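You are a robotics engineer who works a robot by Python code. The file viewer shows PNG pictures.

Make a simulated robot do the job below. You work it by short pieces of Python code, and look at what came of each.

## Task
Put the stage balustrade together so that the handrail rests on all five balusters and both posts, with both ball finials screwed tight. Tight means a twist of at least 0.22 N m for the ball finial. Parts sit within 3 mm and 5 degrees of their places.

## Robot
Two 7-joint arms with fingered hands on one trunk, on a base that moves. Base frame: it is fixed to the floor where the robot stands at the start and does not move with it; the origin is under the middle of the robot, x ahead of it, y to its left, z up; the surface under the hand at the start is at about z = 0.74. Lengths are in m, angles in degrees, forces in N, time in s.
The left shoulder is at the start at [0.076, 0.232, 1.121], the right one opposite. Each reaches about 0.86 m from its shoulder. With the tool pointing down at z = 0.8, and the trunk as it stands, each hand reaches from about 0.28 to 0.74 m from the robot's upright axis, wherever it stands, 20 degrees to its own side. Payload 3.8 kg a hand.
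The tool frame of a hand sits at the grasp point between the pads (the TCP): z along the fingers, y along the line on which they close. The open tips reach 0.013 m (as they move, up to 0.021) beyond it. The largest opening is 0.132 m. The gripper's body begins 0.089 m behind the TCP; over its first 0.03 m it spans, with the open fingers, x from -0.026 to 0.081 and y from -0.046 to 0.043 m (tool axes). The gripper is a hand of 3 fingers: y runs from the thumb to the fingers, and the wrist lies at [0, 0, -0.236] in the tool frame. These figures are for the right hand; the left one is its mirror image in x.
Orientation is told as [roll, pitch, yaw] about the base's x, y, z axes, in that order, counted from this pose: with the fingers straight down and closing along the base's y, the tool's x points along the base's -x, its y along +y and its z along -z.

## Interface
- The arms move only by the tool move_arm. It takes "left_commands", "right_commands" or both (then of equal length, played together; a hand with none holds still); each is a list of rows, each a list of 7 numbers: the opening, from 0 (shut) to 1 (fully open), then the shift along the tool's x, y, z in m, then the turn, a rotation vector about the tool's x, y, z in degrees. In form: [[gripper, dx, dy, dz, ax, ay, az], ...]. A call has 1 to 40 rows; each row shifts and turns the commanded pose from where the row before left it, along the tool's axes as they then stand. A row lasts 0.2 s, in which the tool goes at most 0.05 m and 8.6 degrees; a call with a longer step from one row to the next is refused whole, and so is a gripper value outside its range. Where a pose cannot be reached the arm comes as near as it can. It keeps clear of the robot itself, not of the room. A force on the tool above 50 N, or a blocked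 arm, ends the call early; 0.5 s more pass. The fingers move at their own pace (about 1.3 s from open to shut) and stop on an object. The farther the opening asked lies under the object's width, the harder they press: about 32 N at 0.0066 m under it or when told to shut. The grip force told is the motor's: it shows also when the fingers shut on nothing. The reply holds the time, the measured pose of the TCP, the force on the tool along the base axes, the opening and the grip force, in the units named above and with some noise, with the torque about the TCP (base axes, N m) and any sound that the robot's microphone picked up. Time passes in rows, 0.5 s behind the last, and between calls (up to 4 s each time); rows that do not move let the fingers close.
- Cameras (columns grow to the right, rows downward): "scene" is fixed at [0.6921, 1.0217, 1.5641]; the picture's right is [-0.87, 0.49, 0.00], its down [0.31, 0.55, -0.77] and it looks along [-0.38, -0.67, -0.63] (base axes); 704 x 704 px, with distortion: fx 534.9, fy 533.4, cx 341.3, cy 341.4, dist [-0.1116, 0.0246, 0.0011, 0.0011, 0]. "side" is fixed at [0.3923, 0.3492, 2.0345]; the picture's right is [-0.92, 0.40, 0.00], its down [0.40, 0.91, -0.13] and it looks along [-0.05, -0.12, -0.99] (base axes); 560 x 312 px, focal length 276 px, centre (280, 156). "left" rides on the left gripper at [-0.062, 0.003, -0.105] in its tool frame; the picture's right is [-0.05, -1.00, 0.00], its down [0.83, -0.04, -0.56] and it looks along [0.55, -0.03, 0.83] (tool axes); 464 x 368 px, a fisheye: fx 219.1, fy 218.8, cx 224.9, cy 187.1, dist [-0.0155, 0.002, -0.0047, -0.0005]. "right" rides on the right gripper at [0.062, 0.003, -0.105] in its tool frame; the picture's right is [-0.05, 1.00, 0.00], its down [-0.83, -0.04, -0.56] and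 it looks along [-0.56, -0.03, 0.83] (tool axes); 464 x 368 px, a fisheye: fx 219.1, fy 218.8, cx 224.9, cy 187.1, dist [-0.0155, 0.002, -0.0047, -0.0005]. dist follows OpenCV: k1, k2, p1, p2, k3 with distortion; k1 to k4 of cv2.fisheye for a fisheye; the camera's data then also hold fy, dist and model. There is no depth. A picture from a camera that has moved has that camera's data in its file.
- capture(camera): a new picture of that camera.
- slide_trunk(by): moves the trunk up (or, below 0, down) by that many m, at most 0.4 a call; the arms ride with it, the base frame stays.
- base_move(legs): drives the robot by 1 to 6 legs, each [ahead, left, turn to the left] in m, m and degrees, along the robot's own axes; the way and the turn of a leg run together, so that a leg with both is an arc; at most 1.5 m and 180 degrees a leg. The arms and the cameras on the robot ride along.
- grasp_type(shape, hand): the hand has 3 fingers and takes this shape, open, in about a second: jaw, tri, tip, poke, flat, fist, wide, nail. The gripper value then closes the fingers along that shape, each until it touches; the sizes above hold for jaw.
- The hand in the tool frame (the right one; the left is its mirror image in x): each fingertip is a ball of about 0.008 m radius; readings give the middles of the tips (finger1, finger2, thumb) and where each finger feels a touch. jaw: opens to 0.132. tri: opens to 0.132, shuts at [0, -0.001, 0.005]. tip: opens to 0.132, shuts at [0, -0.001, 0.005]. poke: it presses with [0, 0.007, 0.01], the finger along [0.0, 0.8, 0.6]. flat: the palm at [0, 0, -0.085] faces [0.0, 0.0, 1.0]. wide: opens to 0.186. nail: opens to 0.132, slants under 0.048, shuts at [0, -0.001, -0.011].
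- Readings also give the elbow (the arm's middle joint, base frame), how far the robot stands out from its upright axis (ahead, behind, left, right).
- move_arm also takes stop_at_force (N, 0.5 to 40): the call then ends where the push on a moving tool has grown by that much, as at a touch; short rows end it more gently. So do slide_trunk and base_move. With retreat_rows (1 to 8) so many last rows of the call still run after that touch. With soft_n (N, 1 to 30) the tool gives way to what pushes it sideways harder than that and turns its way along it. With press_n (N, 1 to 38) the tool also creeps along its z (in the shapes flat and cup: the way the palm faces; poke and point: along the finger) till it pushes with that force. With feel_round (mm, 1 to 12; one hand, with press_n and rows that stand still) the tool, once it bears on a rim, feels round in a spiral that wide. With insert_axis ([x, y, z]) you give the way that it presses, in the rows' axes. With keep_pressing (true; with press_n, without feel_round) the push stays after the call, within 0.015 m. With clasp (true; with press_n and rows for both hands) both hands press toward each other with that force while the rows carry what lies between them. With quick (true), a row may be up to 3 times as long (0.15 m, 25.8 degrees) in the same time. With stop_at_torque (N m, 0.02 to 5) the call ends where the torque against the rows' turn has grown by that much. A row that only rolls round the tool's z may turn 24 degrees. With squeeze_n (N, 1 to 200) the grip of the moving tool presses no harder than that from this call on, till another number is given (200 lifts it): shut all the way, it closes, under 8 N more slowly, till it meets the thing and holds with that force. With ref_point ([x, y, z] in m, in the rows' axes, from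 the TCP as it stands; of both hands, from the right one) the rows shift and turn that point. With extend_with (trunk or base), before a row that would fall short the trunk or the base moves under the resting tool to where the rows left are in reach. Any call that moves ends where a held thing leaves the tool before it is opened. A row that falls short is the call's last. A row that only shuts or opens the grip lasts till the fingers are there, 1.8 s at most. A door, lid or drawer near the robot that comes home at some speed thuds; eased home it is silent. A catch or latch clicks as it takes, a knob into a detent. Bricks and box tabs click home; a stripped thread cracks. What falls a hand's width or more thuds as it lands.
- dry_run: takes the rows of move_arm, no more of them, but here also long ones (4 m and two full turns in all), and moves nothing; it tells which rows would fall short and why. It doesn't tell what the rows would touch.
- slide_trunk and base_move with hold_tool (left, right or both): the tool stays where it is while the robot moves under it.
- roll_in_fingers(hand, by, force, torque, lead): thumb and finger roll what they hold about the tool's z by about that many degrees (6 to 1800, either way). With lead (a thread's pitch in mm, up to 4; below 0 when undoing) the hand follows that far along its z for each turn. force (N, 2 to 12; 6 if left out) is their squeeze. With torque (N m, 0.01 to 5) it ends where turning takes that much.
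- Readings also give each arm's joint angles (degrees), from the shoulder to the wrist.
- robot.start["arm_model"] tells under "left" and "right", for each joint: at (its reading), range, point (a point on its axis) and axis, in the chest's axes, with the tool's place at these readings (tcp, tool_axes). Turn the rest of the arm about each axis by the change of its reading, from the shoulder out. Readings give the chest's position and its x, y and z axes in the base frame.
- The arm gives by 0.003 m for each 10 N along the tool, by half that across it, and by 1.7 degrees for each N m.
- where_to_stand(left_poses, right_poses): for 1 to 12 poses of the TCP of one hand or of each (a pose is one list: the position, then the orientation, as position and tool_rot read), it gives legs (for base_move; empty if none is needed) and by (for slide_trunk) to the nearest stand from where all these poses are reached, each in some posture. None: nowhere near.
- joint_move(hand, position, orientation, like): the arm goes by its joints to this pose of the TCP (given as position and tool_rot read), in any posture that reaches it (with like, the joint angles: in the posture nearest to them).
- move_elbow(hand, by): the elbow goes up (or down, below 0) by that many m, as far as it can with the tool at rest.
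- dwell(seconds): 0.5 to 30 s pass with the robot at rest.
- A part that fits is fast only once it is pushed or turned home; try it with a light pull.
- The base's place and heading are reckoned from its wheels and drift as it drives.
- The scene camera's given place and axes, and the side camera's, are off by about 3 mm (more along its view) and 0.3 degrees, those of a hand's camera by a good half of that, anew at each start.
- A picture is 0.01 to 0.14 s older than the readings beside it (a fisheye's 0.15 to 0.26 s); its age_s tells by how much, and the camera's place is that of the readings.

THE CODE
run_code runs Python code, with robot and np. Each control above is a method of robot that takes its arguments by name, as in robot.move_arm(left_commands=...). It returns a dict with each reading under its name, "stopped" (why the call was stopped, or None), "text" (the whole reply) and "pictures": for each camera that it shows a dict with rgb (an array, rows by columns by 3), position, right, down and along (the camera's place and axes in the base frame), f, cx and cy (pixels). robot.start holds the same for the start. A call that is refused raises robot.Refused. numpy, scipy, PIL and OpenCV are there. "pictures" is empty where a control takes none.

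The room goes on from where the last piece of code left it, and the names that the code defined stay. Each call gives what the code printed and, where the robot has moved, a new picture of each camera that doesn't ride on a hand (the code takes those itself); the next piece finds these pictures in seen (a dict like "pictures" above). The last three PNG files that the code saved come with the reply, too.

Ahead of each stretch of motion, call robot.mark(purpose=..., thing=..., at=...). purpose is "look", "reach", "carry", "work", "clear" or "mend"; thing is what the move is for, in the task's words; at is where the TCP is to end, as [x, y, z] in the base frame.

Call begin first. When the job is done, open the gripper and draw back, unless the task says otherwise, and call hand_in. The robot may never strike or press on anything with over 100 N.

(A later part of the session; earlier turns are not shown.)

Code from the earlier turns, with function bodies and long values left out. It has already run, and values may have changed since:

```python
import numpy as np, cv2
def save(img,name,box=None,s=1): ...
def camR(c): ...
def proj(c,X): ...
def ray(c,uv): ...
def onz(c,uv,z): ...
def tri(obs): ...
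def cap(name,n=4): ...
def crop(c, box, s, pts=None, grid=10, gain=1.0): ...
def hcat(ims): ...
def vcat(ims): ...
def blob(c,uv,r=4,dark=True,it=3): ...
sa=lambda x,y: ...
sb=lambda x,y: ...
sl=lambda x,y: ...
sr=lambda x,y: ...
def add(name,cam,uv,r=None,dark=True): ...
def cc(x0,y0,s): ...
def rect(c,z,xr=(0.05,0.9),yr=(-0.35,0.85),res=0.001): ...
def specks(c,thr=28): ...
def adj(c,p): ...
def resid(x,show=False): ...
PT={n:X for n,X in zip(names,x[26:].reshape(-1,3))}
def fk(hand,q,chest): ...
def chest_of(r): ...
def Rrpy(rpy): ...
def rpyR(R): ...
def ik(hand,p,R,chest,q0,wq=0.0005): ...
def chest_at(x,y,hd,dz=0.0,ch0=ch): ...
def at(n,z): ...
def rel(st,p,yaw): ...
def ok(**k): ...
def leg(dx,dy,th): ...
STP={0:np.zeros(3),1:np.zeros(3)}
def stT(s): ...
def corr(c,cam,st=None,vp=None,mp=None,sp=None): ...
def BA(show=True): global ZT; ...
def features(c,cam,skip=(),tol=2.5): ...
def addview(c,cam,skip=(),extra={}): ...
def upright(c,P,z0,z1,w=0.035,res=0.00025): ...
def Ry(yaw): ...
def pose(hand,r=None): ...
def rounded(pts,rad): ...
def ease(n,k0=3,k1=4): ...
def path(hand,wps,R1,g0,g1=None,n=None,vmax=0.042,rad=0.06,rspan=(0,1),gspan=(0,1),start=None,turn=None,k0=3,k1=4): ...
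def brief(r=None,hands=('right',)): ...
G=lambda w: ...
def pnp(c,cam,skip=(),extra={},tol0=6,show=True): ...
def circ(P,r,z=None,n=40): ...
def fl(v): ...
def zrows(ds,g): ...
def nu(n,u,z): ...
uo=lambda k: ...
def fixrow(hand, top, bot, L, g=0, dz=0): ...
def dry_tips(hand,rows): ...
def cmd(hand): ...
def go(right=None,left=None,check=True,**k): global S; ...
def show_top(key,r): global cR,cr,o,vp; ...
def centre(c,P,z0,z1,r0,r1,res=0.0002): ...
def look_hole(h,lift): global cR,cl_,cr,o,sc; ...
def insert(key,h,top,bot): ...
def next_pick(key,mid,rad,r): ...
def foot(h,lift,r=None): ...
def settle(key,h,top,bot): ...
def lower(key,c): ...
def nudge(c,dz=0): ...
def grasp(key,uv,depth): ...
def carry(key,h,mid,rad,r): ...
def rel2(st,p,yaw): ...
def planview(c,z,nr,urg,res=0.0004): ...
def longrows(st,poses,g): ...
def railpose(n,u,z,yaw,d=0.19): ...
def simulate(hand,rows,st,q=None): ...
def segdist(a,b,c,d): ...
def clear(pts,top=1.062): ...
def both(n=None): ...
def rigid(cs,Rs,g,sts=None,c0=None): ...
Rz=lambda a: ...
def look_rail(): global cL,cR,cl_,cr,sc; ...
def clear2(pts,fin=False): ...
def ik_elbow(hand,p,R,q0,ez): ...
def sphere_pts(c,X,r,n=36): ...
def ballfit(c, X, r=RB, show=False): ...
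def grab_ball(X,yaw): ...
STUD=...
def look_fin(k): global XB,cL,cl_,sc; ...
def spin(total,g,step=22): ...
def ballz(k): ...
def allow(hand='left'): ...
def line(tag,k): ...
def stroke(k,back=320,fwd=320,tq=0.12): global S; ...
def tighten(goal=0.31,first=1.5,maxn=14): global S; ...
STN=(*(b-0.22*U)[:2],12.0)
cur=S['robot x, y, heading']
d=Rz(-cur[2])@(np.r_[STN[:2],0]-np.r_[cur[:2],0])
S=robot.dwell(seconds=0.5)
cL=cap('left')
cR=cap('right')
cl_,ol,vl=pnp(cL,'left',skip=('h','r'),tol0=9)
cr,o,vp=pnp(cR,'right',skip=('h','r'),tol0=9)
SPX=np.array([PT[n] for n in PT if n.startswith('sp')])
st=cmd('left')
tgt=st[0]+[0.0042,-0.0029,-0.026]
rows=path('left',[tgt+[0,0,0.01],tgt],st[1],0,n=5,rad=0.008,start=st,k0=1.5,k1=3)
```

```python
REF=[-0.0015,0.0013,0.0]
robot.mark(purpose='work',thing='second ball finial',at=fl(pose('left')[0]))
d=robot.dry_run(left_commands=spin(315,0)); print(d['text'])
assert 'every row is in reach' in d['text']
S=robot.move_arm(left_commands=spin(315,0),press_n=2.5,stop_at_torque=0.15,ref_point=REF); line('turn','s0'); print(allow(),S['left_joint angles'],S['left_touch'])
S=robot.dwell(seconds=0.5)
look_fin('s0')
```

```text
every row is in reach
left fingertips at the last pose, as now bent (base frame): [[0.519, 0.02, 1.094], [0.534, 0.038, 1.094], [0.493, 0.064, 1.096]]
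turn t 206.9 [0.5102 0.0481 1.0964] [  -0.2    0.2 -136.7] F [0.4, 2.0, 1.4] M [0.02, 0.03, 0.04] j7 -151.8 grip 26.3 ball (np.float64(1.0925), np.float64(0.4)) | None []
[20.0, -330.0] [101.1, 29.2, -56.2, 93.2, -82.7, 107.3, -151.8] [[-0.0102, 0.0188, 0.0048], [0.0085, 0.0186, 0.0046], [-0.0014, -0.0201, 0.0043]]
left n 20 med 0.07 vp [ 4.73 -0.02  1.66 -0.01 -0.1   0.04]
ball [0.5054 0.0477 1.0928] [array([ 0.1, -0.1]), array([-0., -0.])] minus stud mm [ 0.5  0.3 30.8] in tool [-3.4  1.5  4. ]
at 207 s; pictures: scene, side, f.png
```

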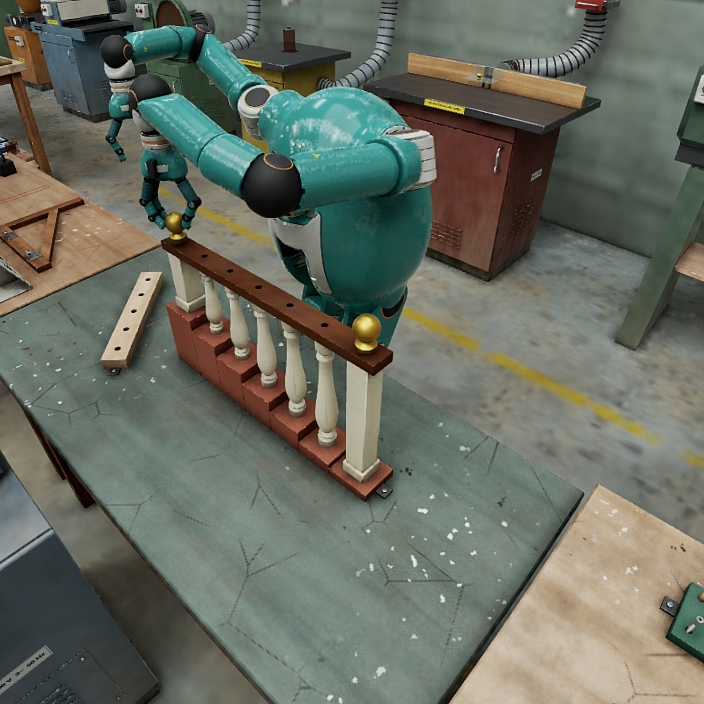

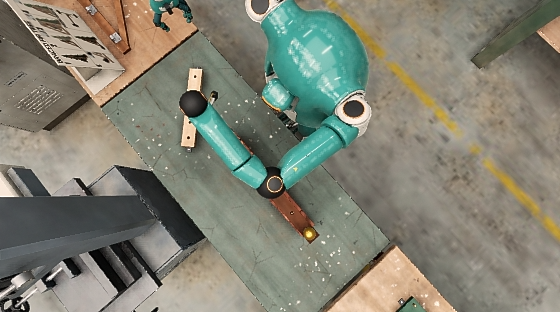

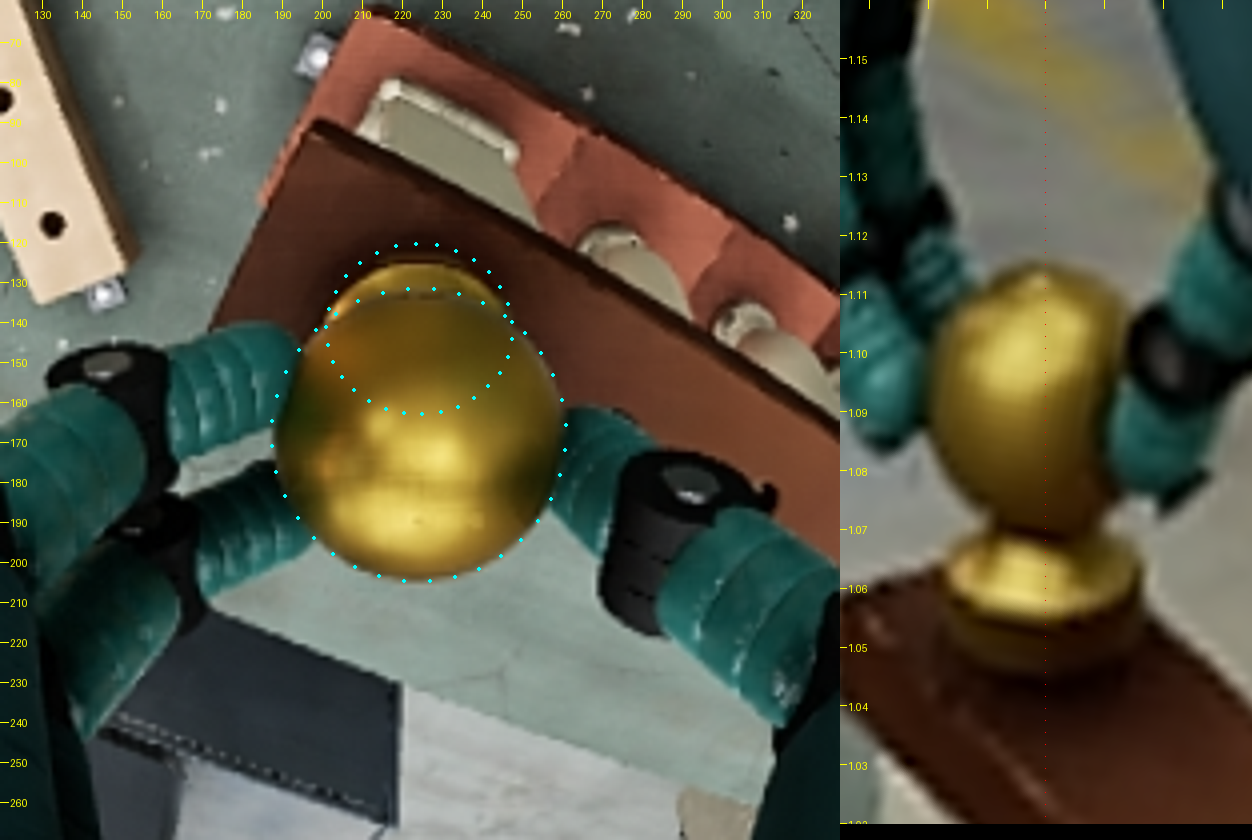

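```python
def regrip(k,back):
    global S
    GS=G(0.053)
    S=robot.move_arm(left_commands=[[GS,0,0,0,0,0,0],[GS,0,0,0.0011,0,0,-6]]+spin(-(back-6),GS),ref_point=REF); line('back',k)
for i in range(2):
    regrip('s0',315)
    S=robot.move_arm(left_commands=[[0,0,0,0,0,0,0]]+spin(315,0),stop_at_torque=0.12,ref_point=REF); line('turn','s0'); print(S['left_touch'],S['left_elbow'])
    if S['stopped']: break
```

```text
back t 212.2 [0.5105 0.0454 1.0962] [  0.    0.  178.4] F [-0.4, 0.4, 0.3] M [0.01, 0.02, 0.03] j7 150.9 grip 0.1 ball (np.float64(1.0926), np.float64(0.4)) | None []
turn t 216.7 [0.5097 0.0499 1.0949] [  -0.3    0.3 -137. ] F [3.2, 4.4, 0.8] M [0.01, -0.03, 0.03] j7 -153.1 grip 26.1 ball (np.float64(1.0914), np.float64(0.1)) | None []
[[-0.0103, 0.0212, 0.005], [0.008, 0.0164, 0.0054], [-0.0012, -0.0187, 0.0037]] [0.4002, 0.3193, 1.2683]
back t 222.4 [0.5101 0.0448 1.0944] [-1.000e-01  1.000e-01  1.785e+02] F [0.0, -0.3, 0.9] M [-0.03, 0.01, 0.0] j7 151.8 grip 0.0 ball (np.float64(1.0918), np.float64(0.6)) | None []
turn t 226.8 [0.5092 0.0495 1.0928] [  -0.5    0.2 -136.9] F [0.0, 2.6, 0.6] M [0.03, 0.04, 0.02] j7 -152.7 grip 25.8 ball (np.float64(1.0906), np.float64(0.4)) | None []
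[[-0.0103, 0.0208, 0.0042], [0.0077, 0.0174, 0.0036], [-0.0025, -0.0193, 0.0046]] [0.404, 0.3188, 1.2613]
at 227 s; pictures: scene, side
```

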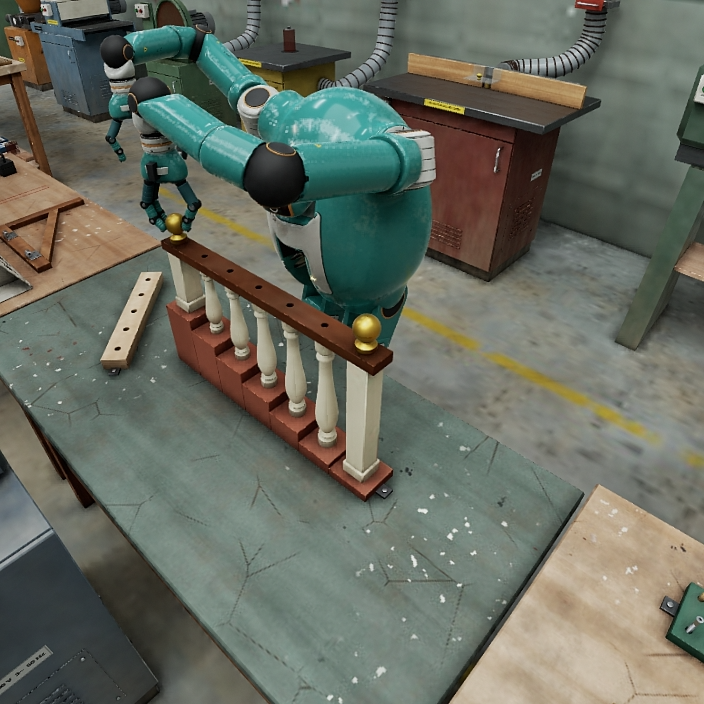

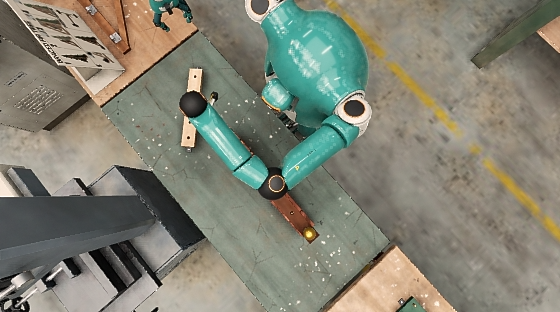

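```python
regrip('s0',320)
angs=[10,20,22,22,22,20,18,15,12]+[9]*6+[7.5]*14
print(sum(angs))
S=robot.move_arm(left_commands=[[0,0,0,0,0,0,0]]+[[0,0,0,0,0,0,float(a)] for a in angs],stop_at_torque=0.12,ref_point=REF); line('turn','s0'); print(S['left_touch'],allow())
```

```text
back t 231.6 [0.5102 0.0467 1.0928] [ 0.000e+00 -1.000e-01 -1.767e+02] F [-0.6, -0.1, -0.1] M [-0.03, -0.03, 0.02] j7 156.9 grip 0.1 ball (np.float64(1.0908), np.float64(0.5)) | None []
320.0
turn t 239.0 [0.5094 0.0484 1.0904] [-3.00e-01 -1.00e-01 -1.37e+02] F [-2.5, 3.5, -1.5] M [0.03, 0.03, 0.04] j7 -153.1 grip 27.3 ball (np.float64(1.0894), np.float64(0.3)) | None []
[[-0.011, 0.0203, 0.0036], [0.0097, 0.0168, 0.002], [-0.0014, -0.0196, 0.0023]] [20.0, -360.0]
at 239 s; pictures: scene, side
```

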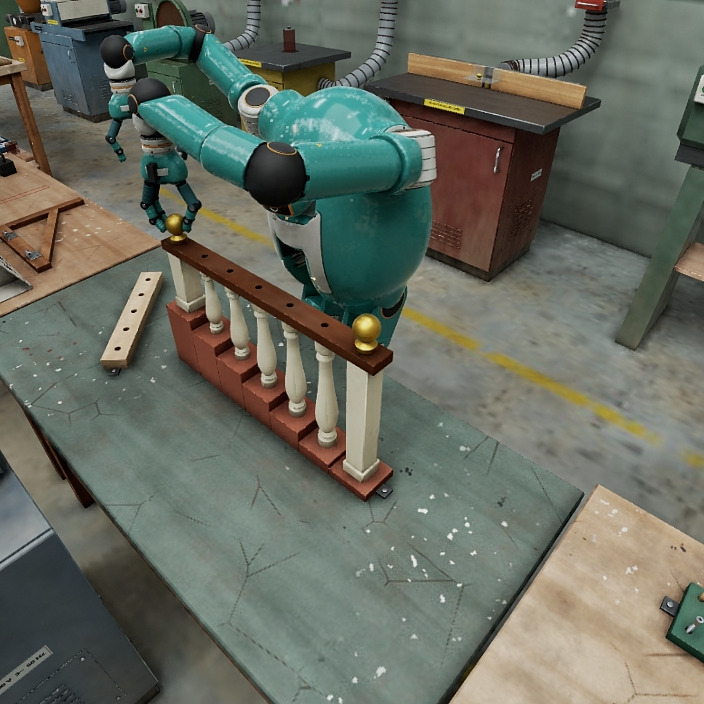

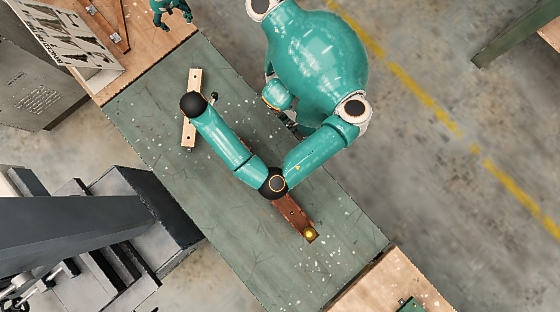

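```python
GS=G(0.053)
S=robot.move_arm(left_commands=[[GS,0,0,0,0,0,0],[GS,0,0,-0.0008,0,0,-6]]+spin(-284,GS),ref_point=REF); line('back','s0')
S=robot.move_arm(left_commands=[[0,0,0,0,0,0,0]]+[[0,0,0,0,0,0,7.4]]*39,stop_at_torque=0.12,ref_point=REF); line('turn','s0'); print(S['left_touch'],allow())
if S['stopped']:
    tighten(first=float(np.clip((0.3-S['left_moment'][2])/0.14,0.7,3)))
```

```text
back t 243.4 [0.5097 0.0446 1.0929] [-1.000e-01 -0.000e+00  1.533e+02] F [0.3, 0.3, 0.3] M [0.0, 0.01, 0.02] j7 126.6 grip 0.0 ball (np.float64(1.0898), np.float64(0.1)) | None []
turn t 251.7 [0.5079 0.0487 1.0932] [  0.1   0.3 -96.4] F [-1.1, 0.2, 0.5] M [-0.02, -0.02, -0.16] j7 -112.7 grip 26.3 ball (np.float64(1.0885), np.float64(0.2)) | stopped in row 36 (left hand): the torque grew by the amount asked; the commanded pose is now the measured one []
[[-0.0086, 0.0215, 0.0057], [0.0094, 0.0181, 0.0046], [0.0001, -0.019, 0.0042]] [60.0, -330.0]
3.0 yaw -98.7 M [-0.01, 0.0, 0.14] F [-1.2, 0.2, -1.0] None []
1.3 yaw -99.9 M [-0.04, -0.02, 0.21] F [-0.1, 0.2, 0.6] None []
2.5 yaw -102.5 M [0.0, 0.0, 0.26] F [-2.0, 1.0, 0.1] None []
4.0 yaw -106.1 M [-0.02, 0.01, 0.29] F [-1.7, 2.0, -0.2] None []
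2.5 yaw -108.6 M [-0.01, -0.03, 0.37] F [0.9, 1.4, 0.1] None []
at 254 s; pictures: scene, side
```

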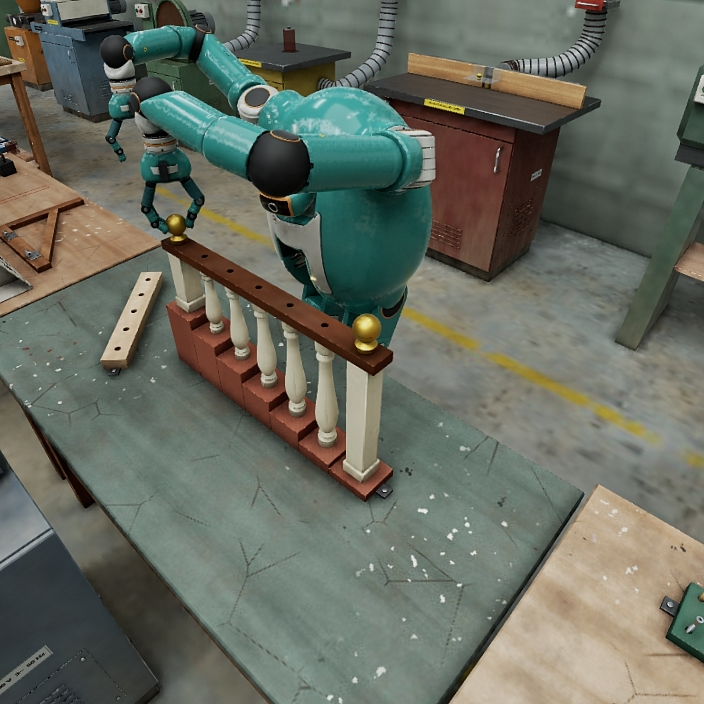

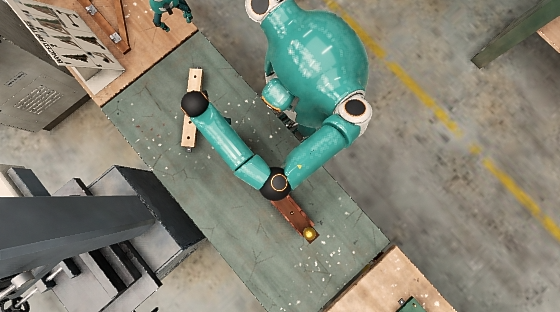

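```python
S=robot.dwell(seconds=0.5); print('held twist',S['left_moment'])
assert S['left_moment'][2]>0.27
st=cmd('left'); tgt=nu(0.40,0.10,1.20)
robot.mark(purpose='clear',thing='second ball finial',at=fl(tgt))
go(left=[[G(0.064),0,0,0,0,0,0]],check=False)
rows=path('left',[st[0]+[0,0,0.085],tgt],Ry(-70),G(0.064),0.8,rad=[0.045],start=st,rspan=(0.2,1),gspan=(0.3,1))
go(left=rows+zrows([0],0.8))
sc=corr(cap('scene',8),'scene'); sd=corr(cap('side',8),'side')
def on_axis(uv,P):
    d=ray(sc,uv); t=((P-sc['position'])[:2]@d[:2])/(d[:2]@d[:2]); X=sc['position']+t*d; return X[2].round(4),(np.linalg.norm((X-P)[:2])*1000).round(1)
for k in STUD: print('finial',k,'ball z, side mm',on_axis(ballfit(sc,np.r_[STUD[k][:2],1.089]),STUD[k]))
for i in range(1,6):
    P=PT[f'h{i}']; L=1.03-P[2]
    print('baluster',i,'rail top z, side mm',on_axis(blob(sc,proj(sc,at(f'h{i}',1.05))[0],5.5),P),'foot',centre(sc,P,P[2]+0.002,P[2]+0.012,0.009,0.023)[0],'shaft',centre(sc,P,P[2]+0.6*L,P[2]+0.66*L,0.005,0.018)[0])
crop(sc,(140,190,420,510),4.5,grid=0).save('f.png')
cL=cap('left'); cR=cap('right'); hcat([crop(cL,(0,0,464,368),2,grid=0),crop(cR,(0,0,464,368),2,grid=0)]).save('g.png')
```

```text
held twist [0.01, -0.01, 0.35]
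t 255.9 stopped: None
left [0.5069 0.0469 1.093 ] [   0.     0.2 -109.3] F [0.8, -0.1, -0.2] M [-0.02, 0.03, -0.02] open 0.0635 grip 0.1 q [107.1, 33.1, -65.6, 94.5, -76.5, 98.8, -125.1]
  | left_mean force: [0.17, 1.2, 0.56]
  | right_mean force: [0.04, -0.18, 0.18]
  | left joints allow a turn about the tool's z of: [40.0, -350.0]
t 258.6 stopped: None
left [0.3519 0.2163 1.1982] [  0.    0.2 -69.9] F [-0.2, -0.1, 0.1] M [-0.01, 0.03, -0.01] open 0.1059 grip 0.0 q [118.4, 75.5, -63.2, 123.9, -49.0, 101.4, -90.5]
  | left joints allow a turn about the tool's z of: [90.0, -280.0]
finial s6 ball z, side mm (np.float64(1.0894), np.float64(0.1))
finial s0 ball z, side mm (np.float64(1.0871), np.float64(0.3))
baluster 1 rail top z, side mm (np.float64(1.0497), np.float64(0.6)) foot -0.1 shaft -2.5
baluster 2 rail top z, side mm (np.float64(1.05), np.float64(0.6)) foot -2.1 shaft 1.0
baluster 3 rail top z, side mm (np.float64(1.05), np.float64(0.3)) foot -2.2 shaft 0.4
baluster 4 rail top z, side mm (np.float64(1.0503), np.float64(0.1)) foot -0.8 shaft -0.2
baluster 5 rail top z, side mm (np.float64(1.0503), np.float64(0.1)) foot 0.2 shaft -0.0
at 259 s; pictures: scene, side, f.png, g.png
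```

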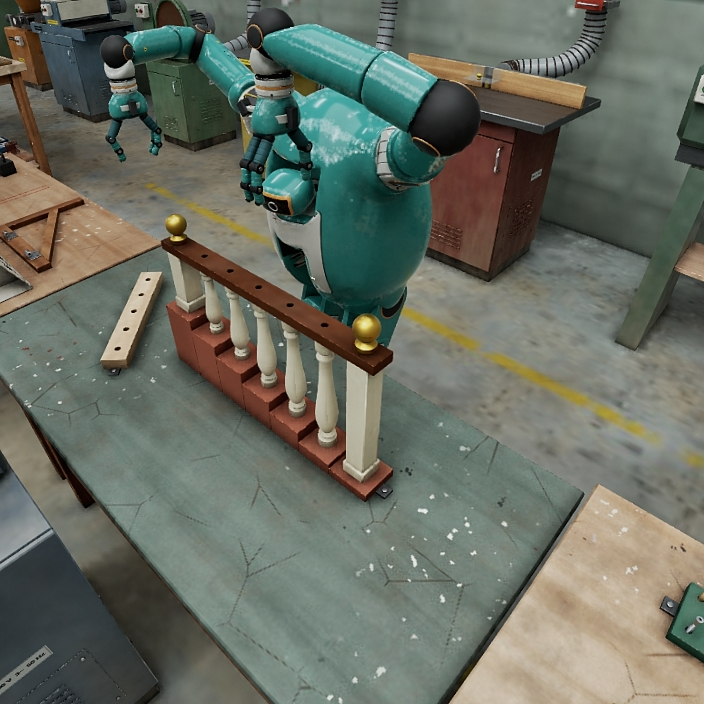

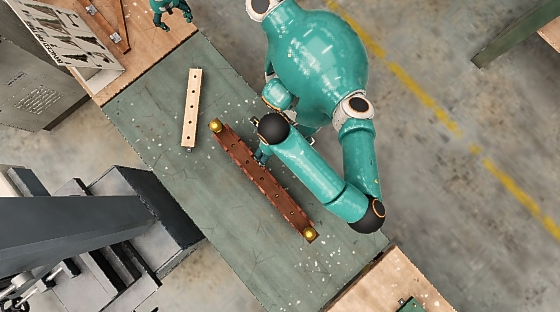

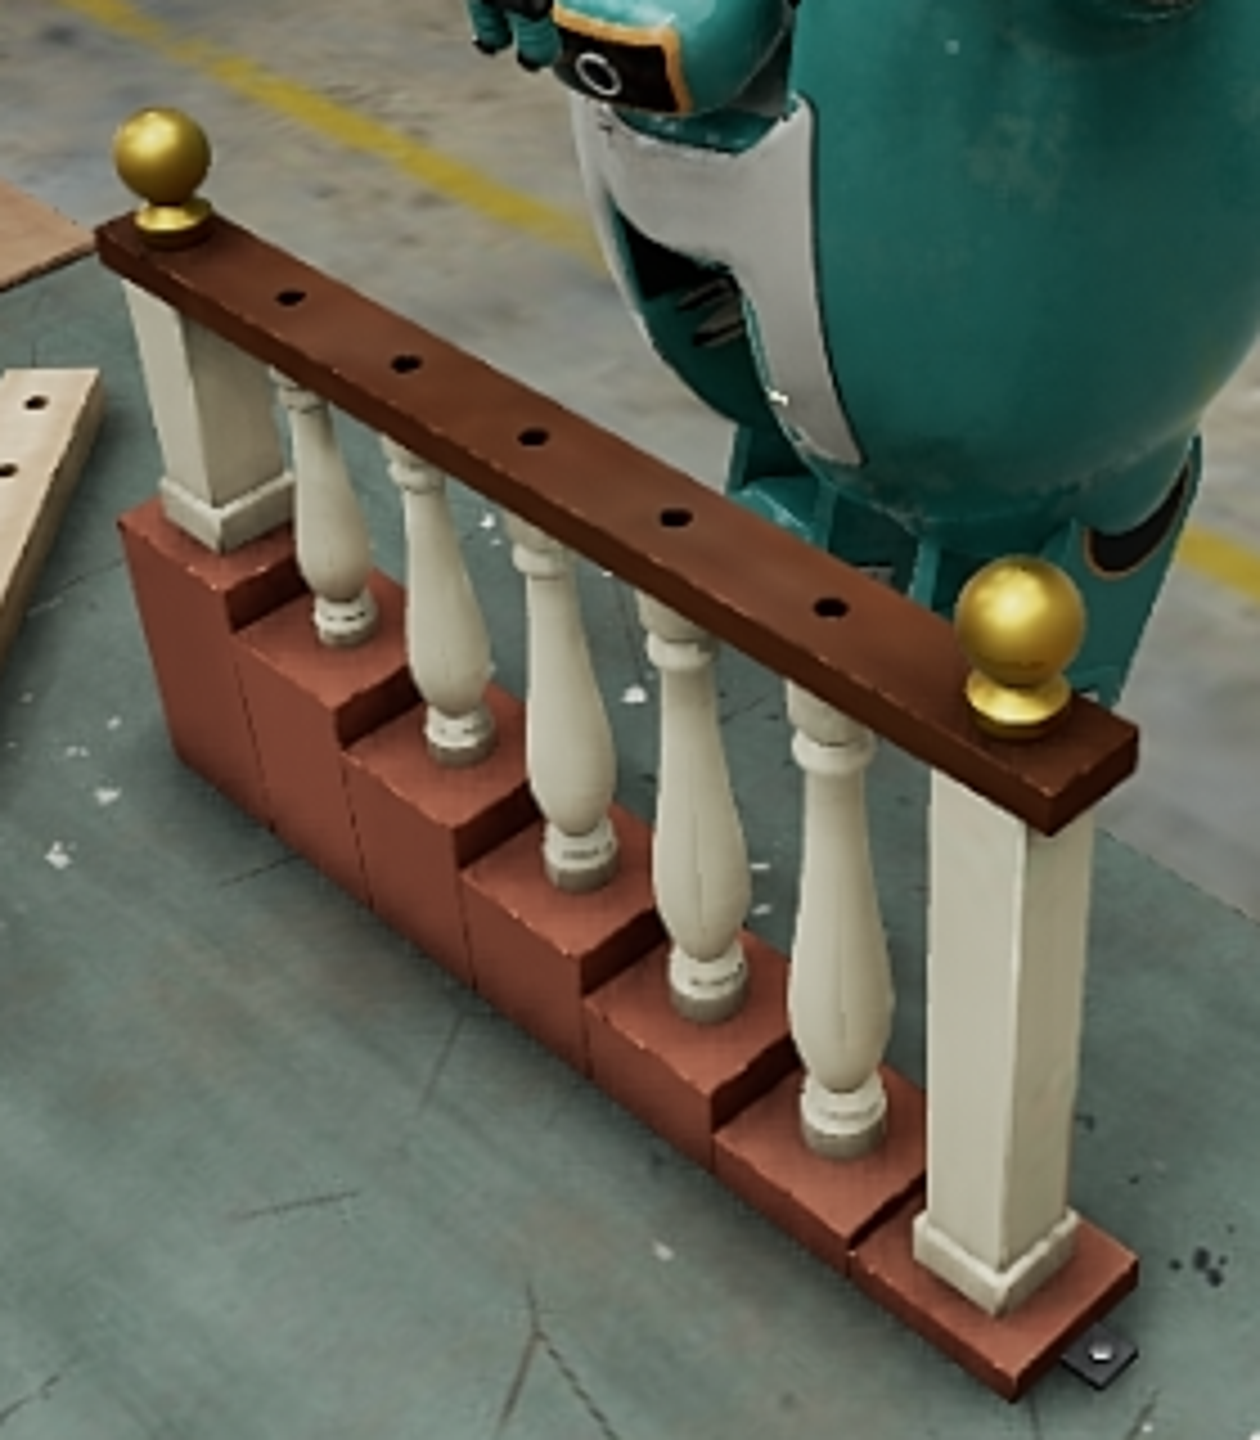

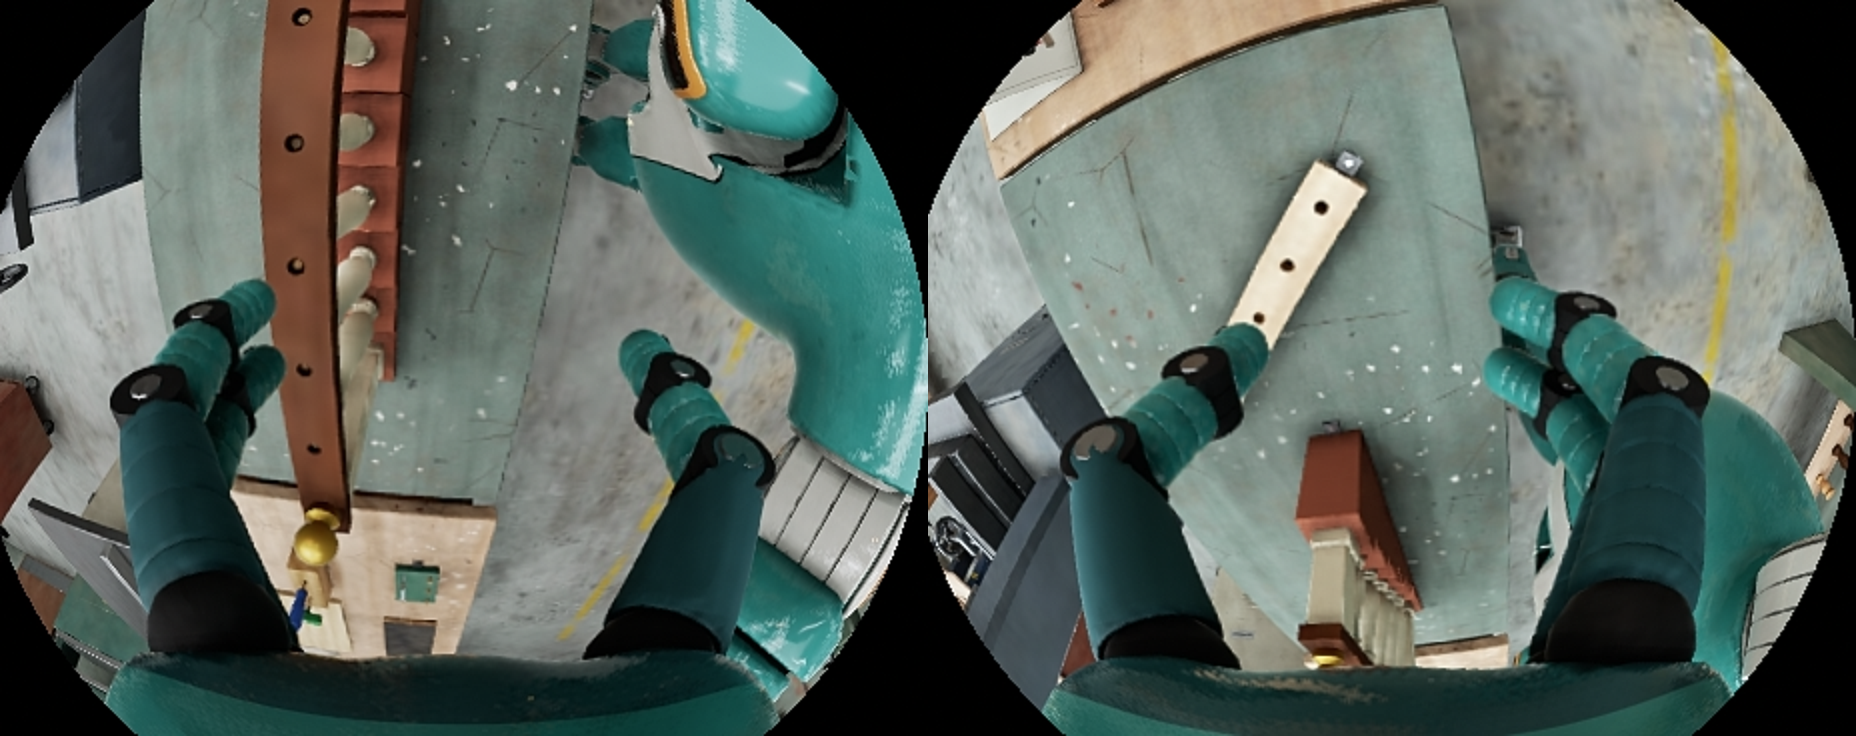

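```python
a=hcat([upright(sc,PT[f'h{i}'],0.76,1.07,res=0.0003) for i in range(1,6)])
b=vcat([upright(sc,STUD[k],1.025,1.125,res=0.0002) for k in ('s0','s6')])
hcat([a,b]).save('f.png')
```

```text
at 259 s; pictures: f.png
```

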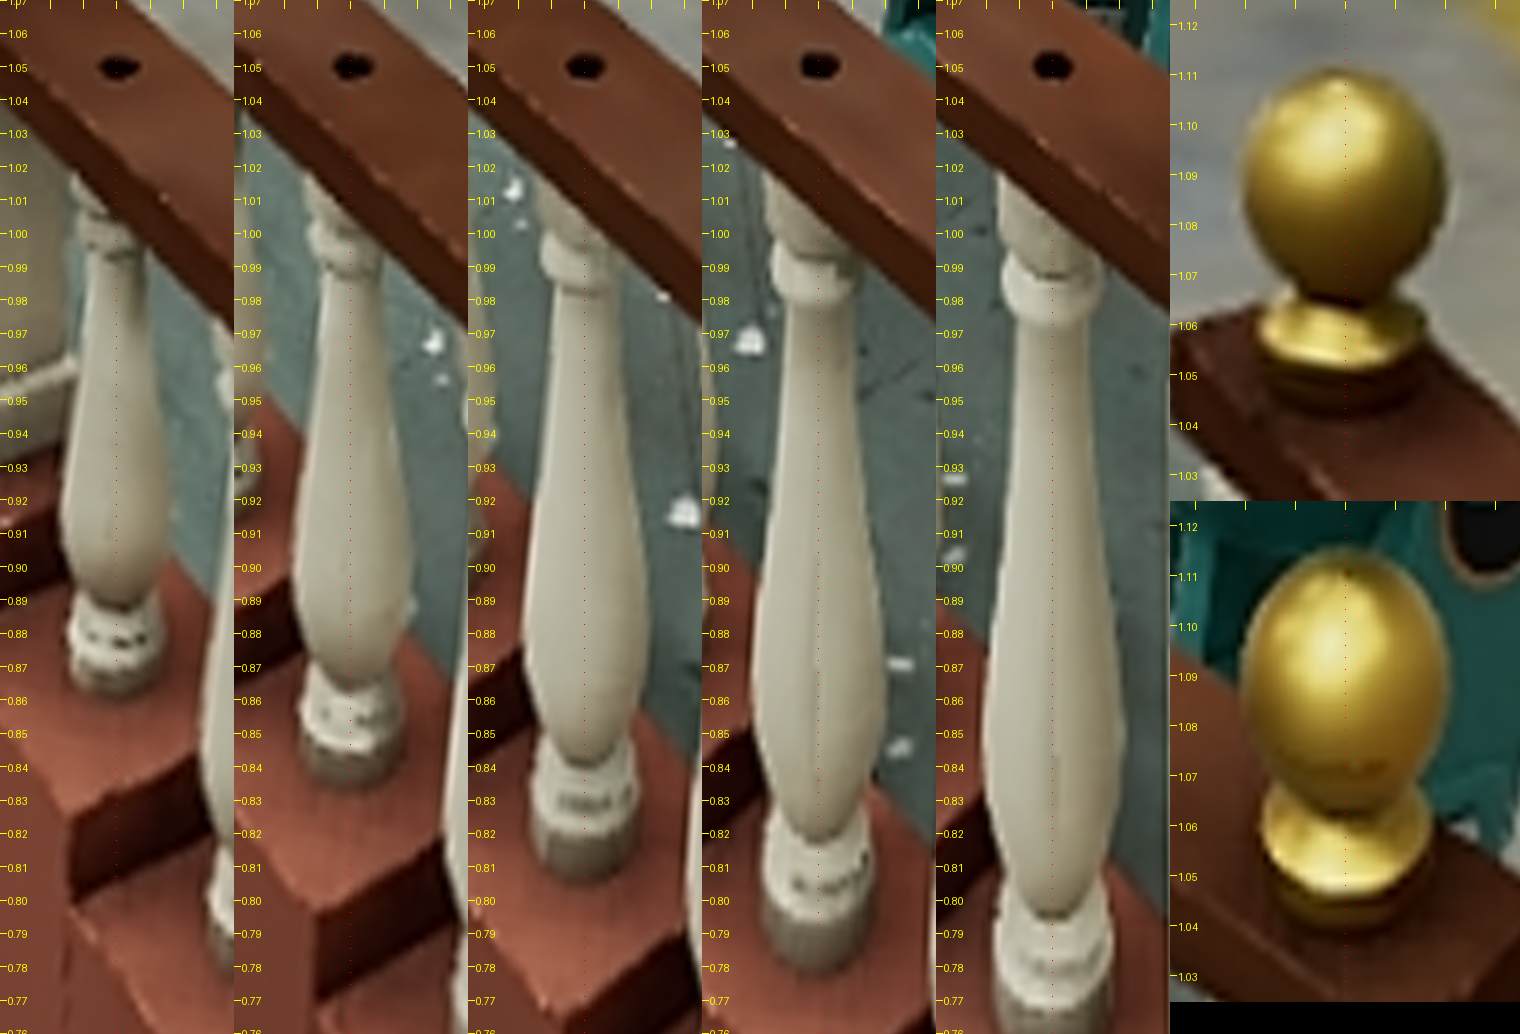

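Request:
hand_in()

```text
Handed in.
```

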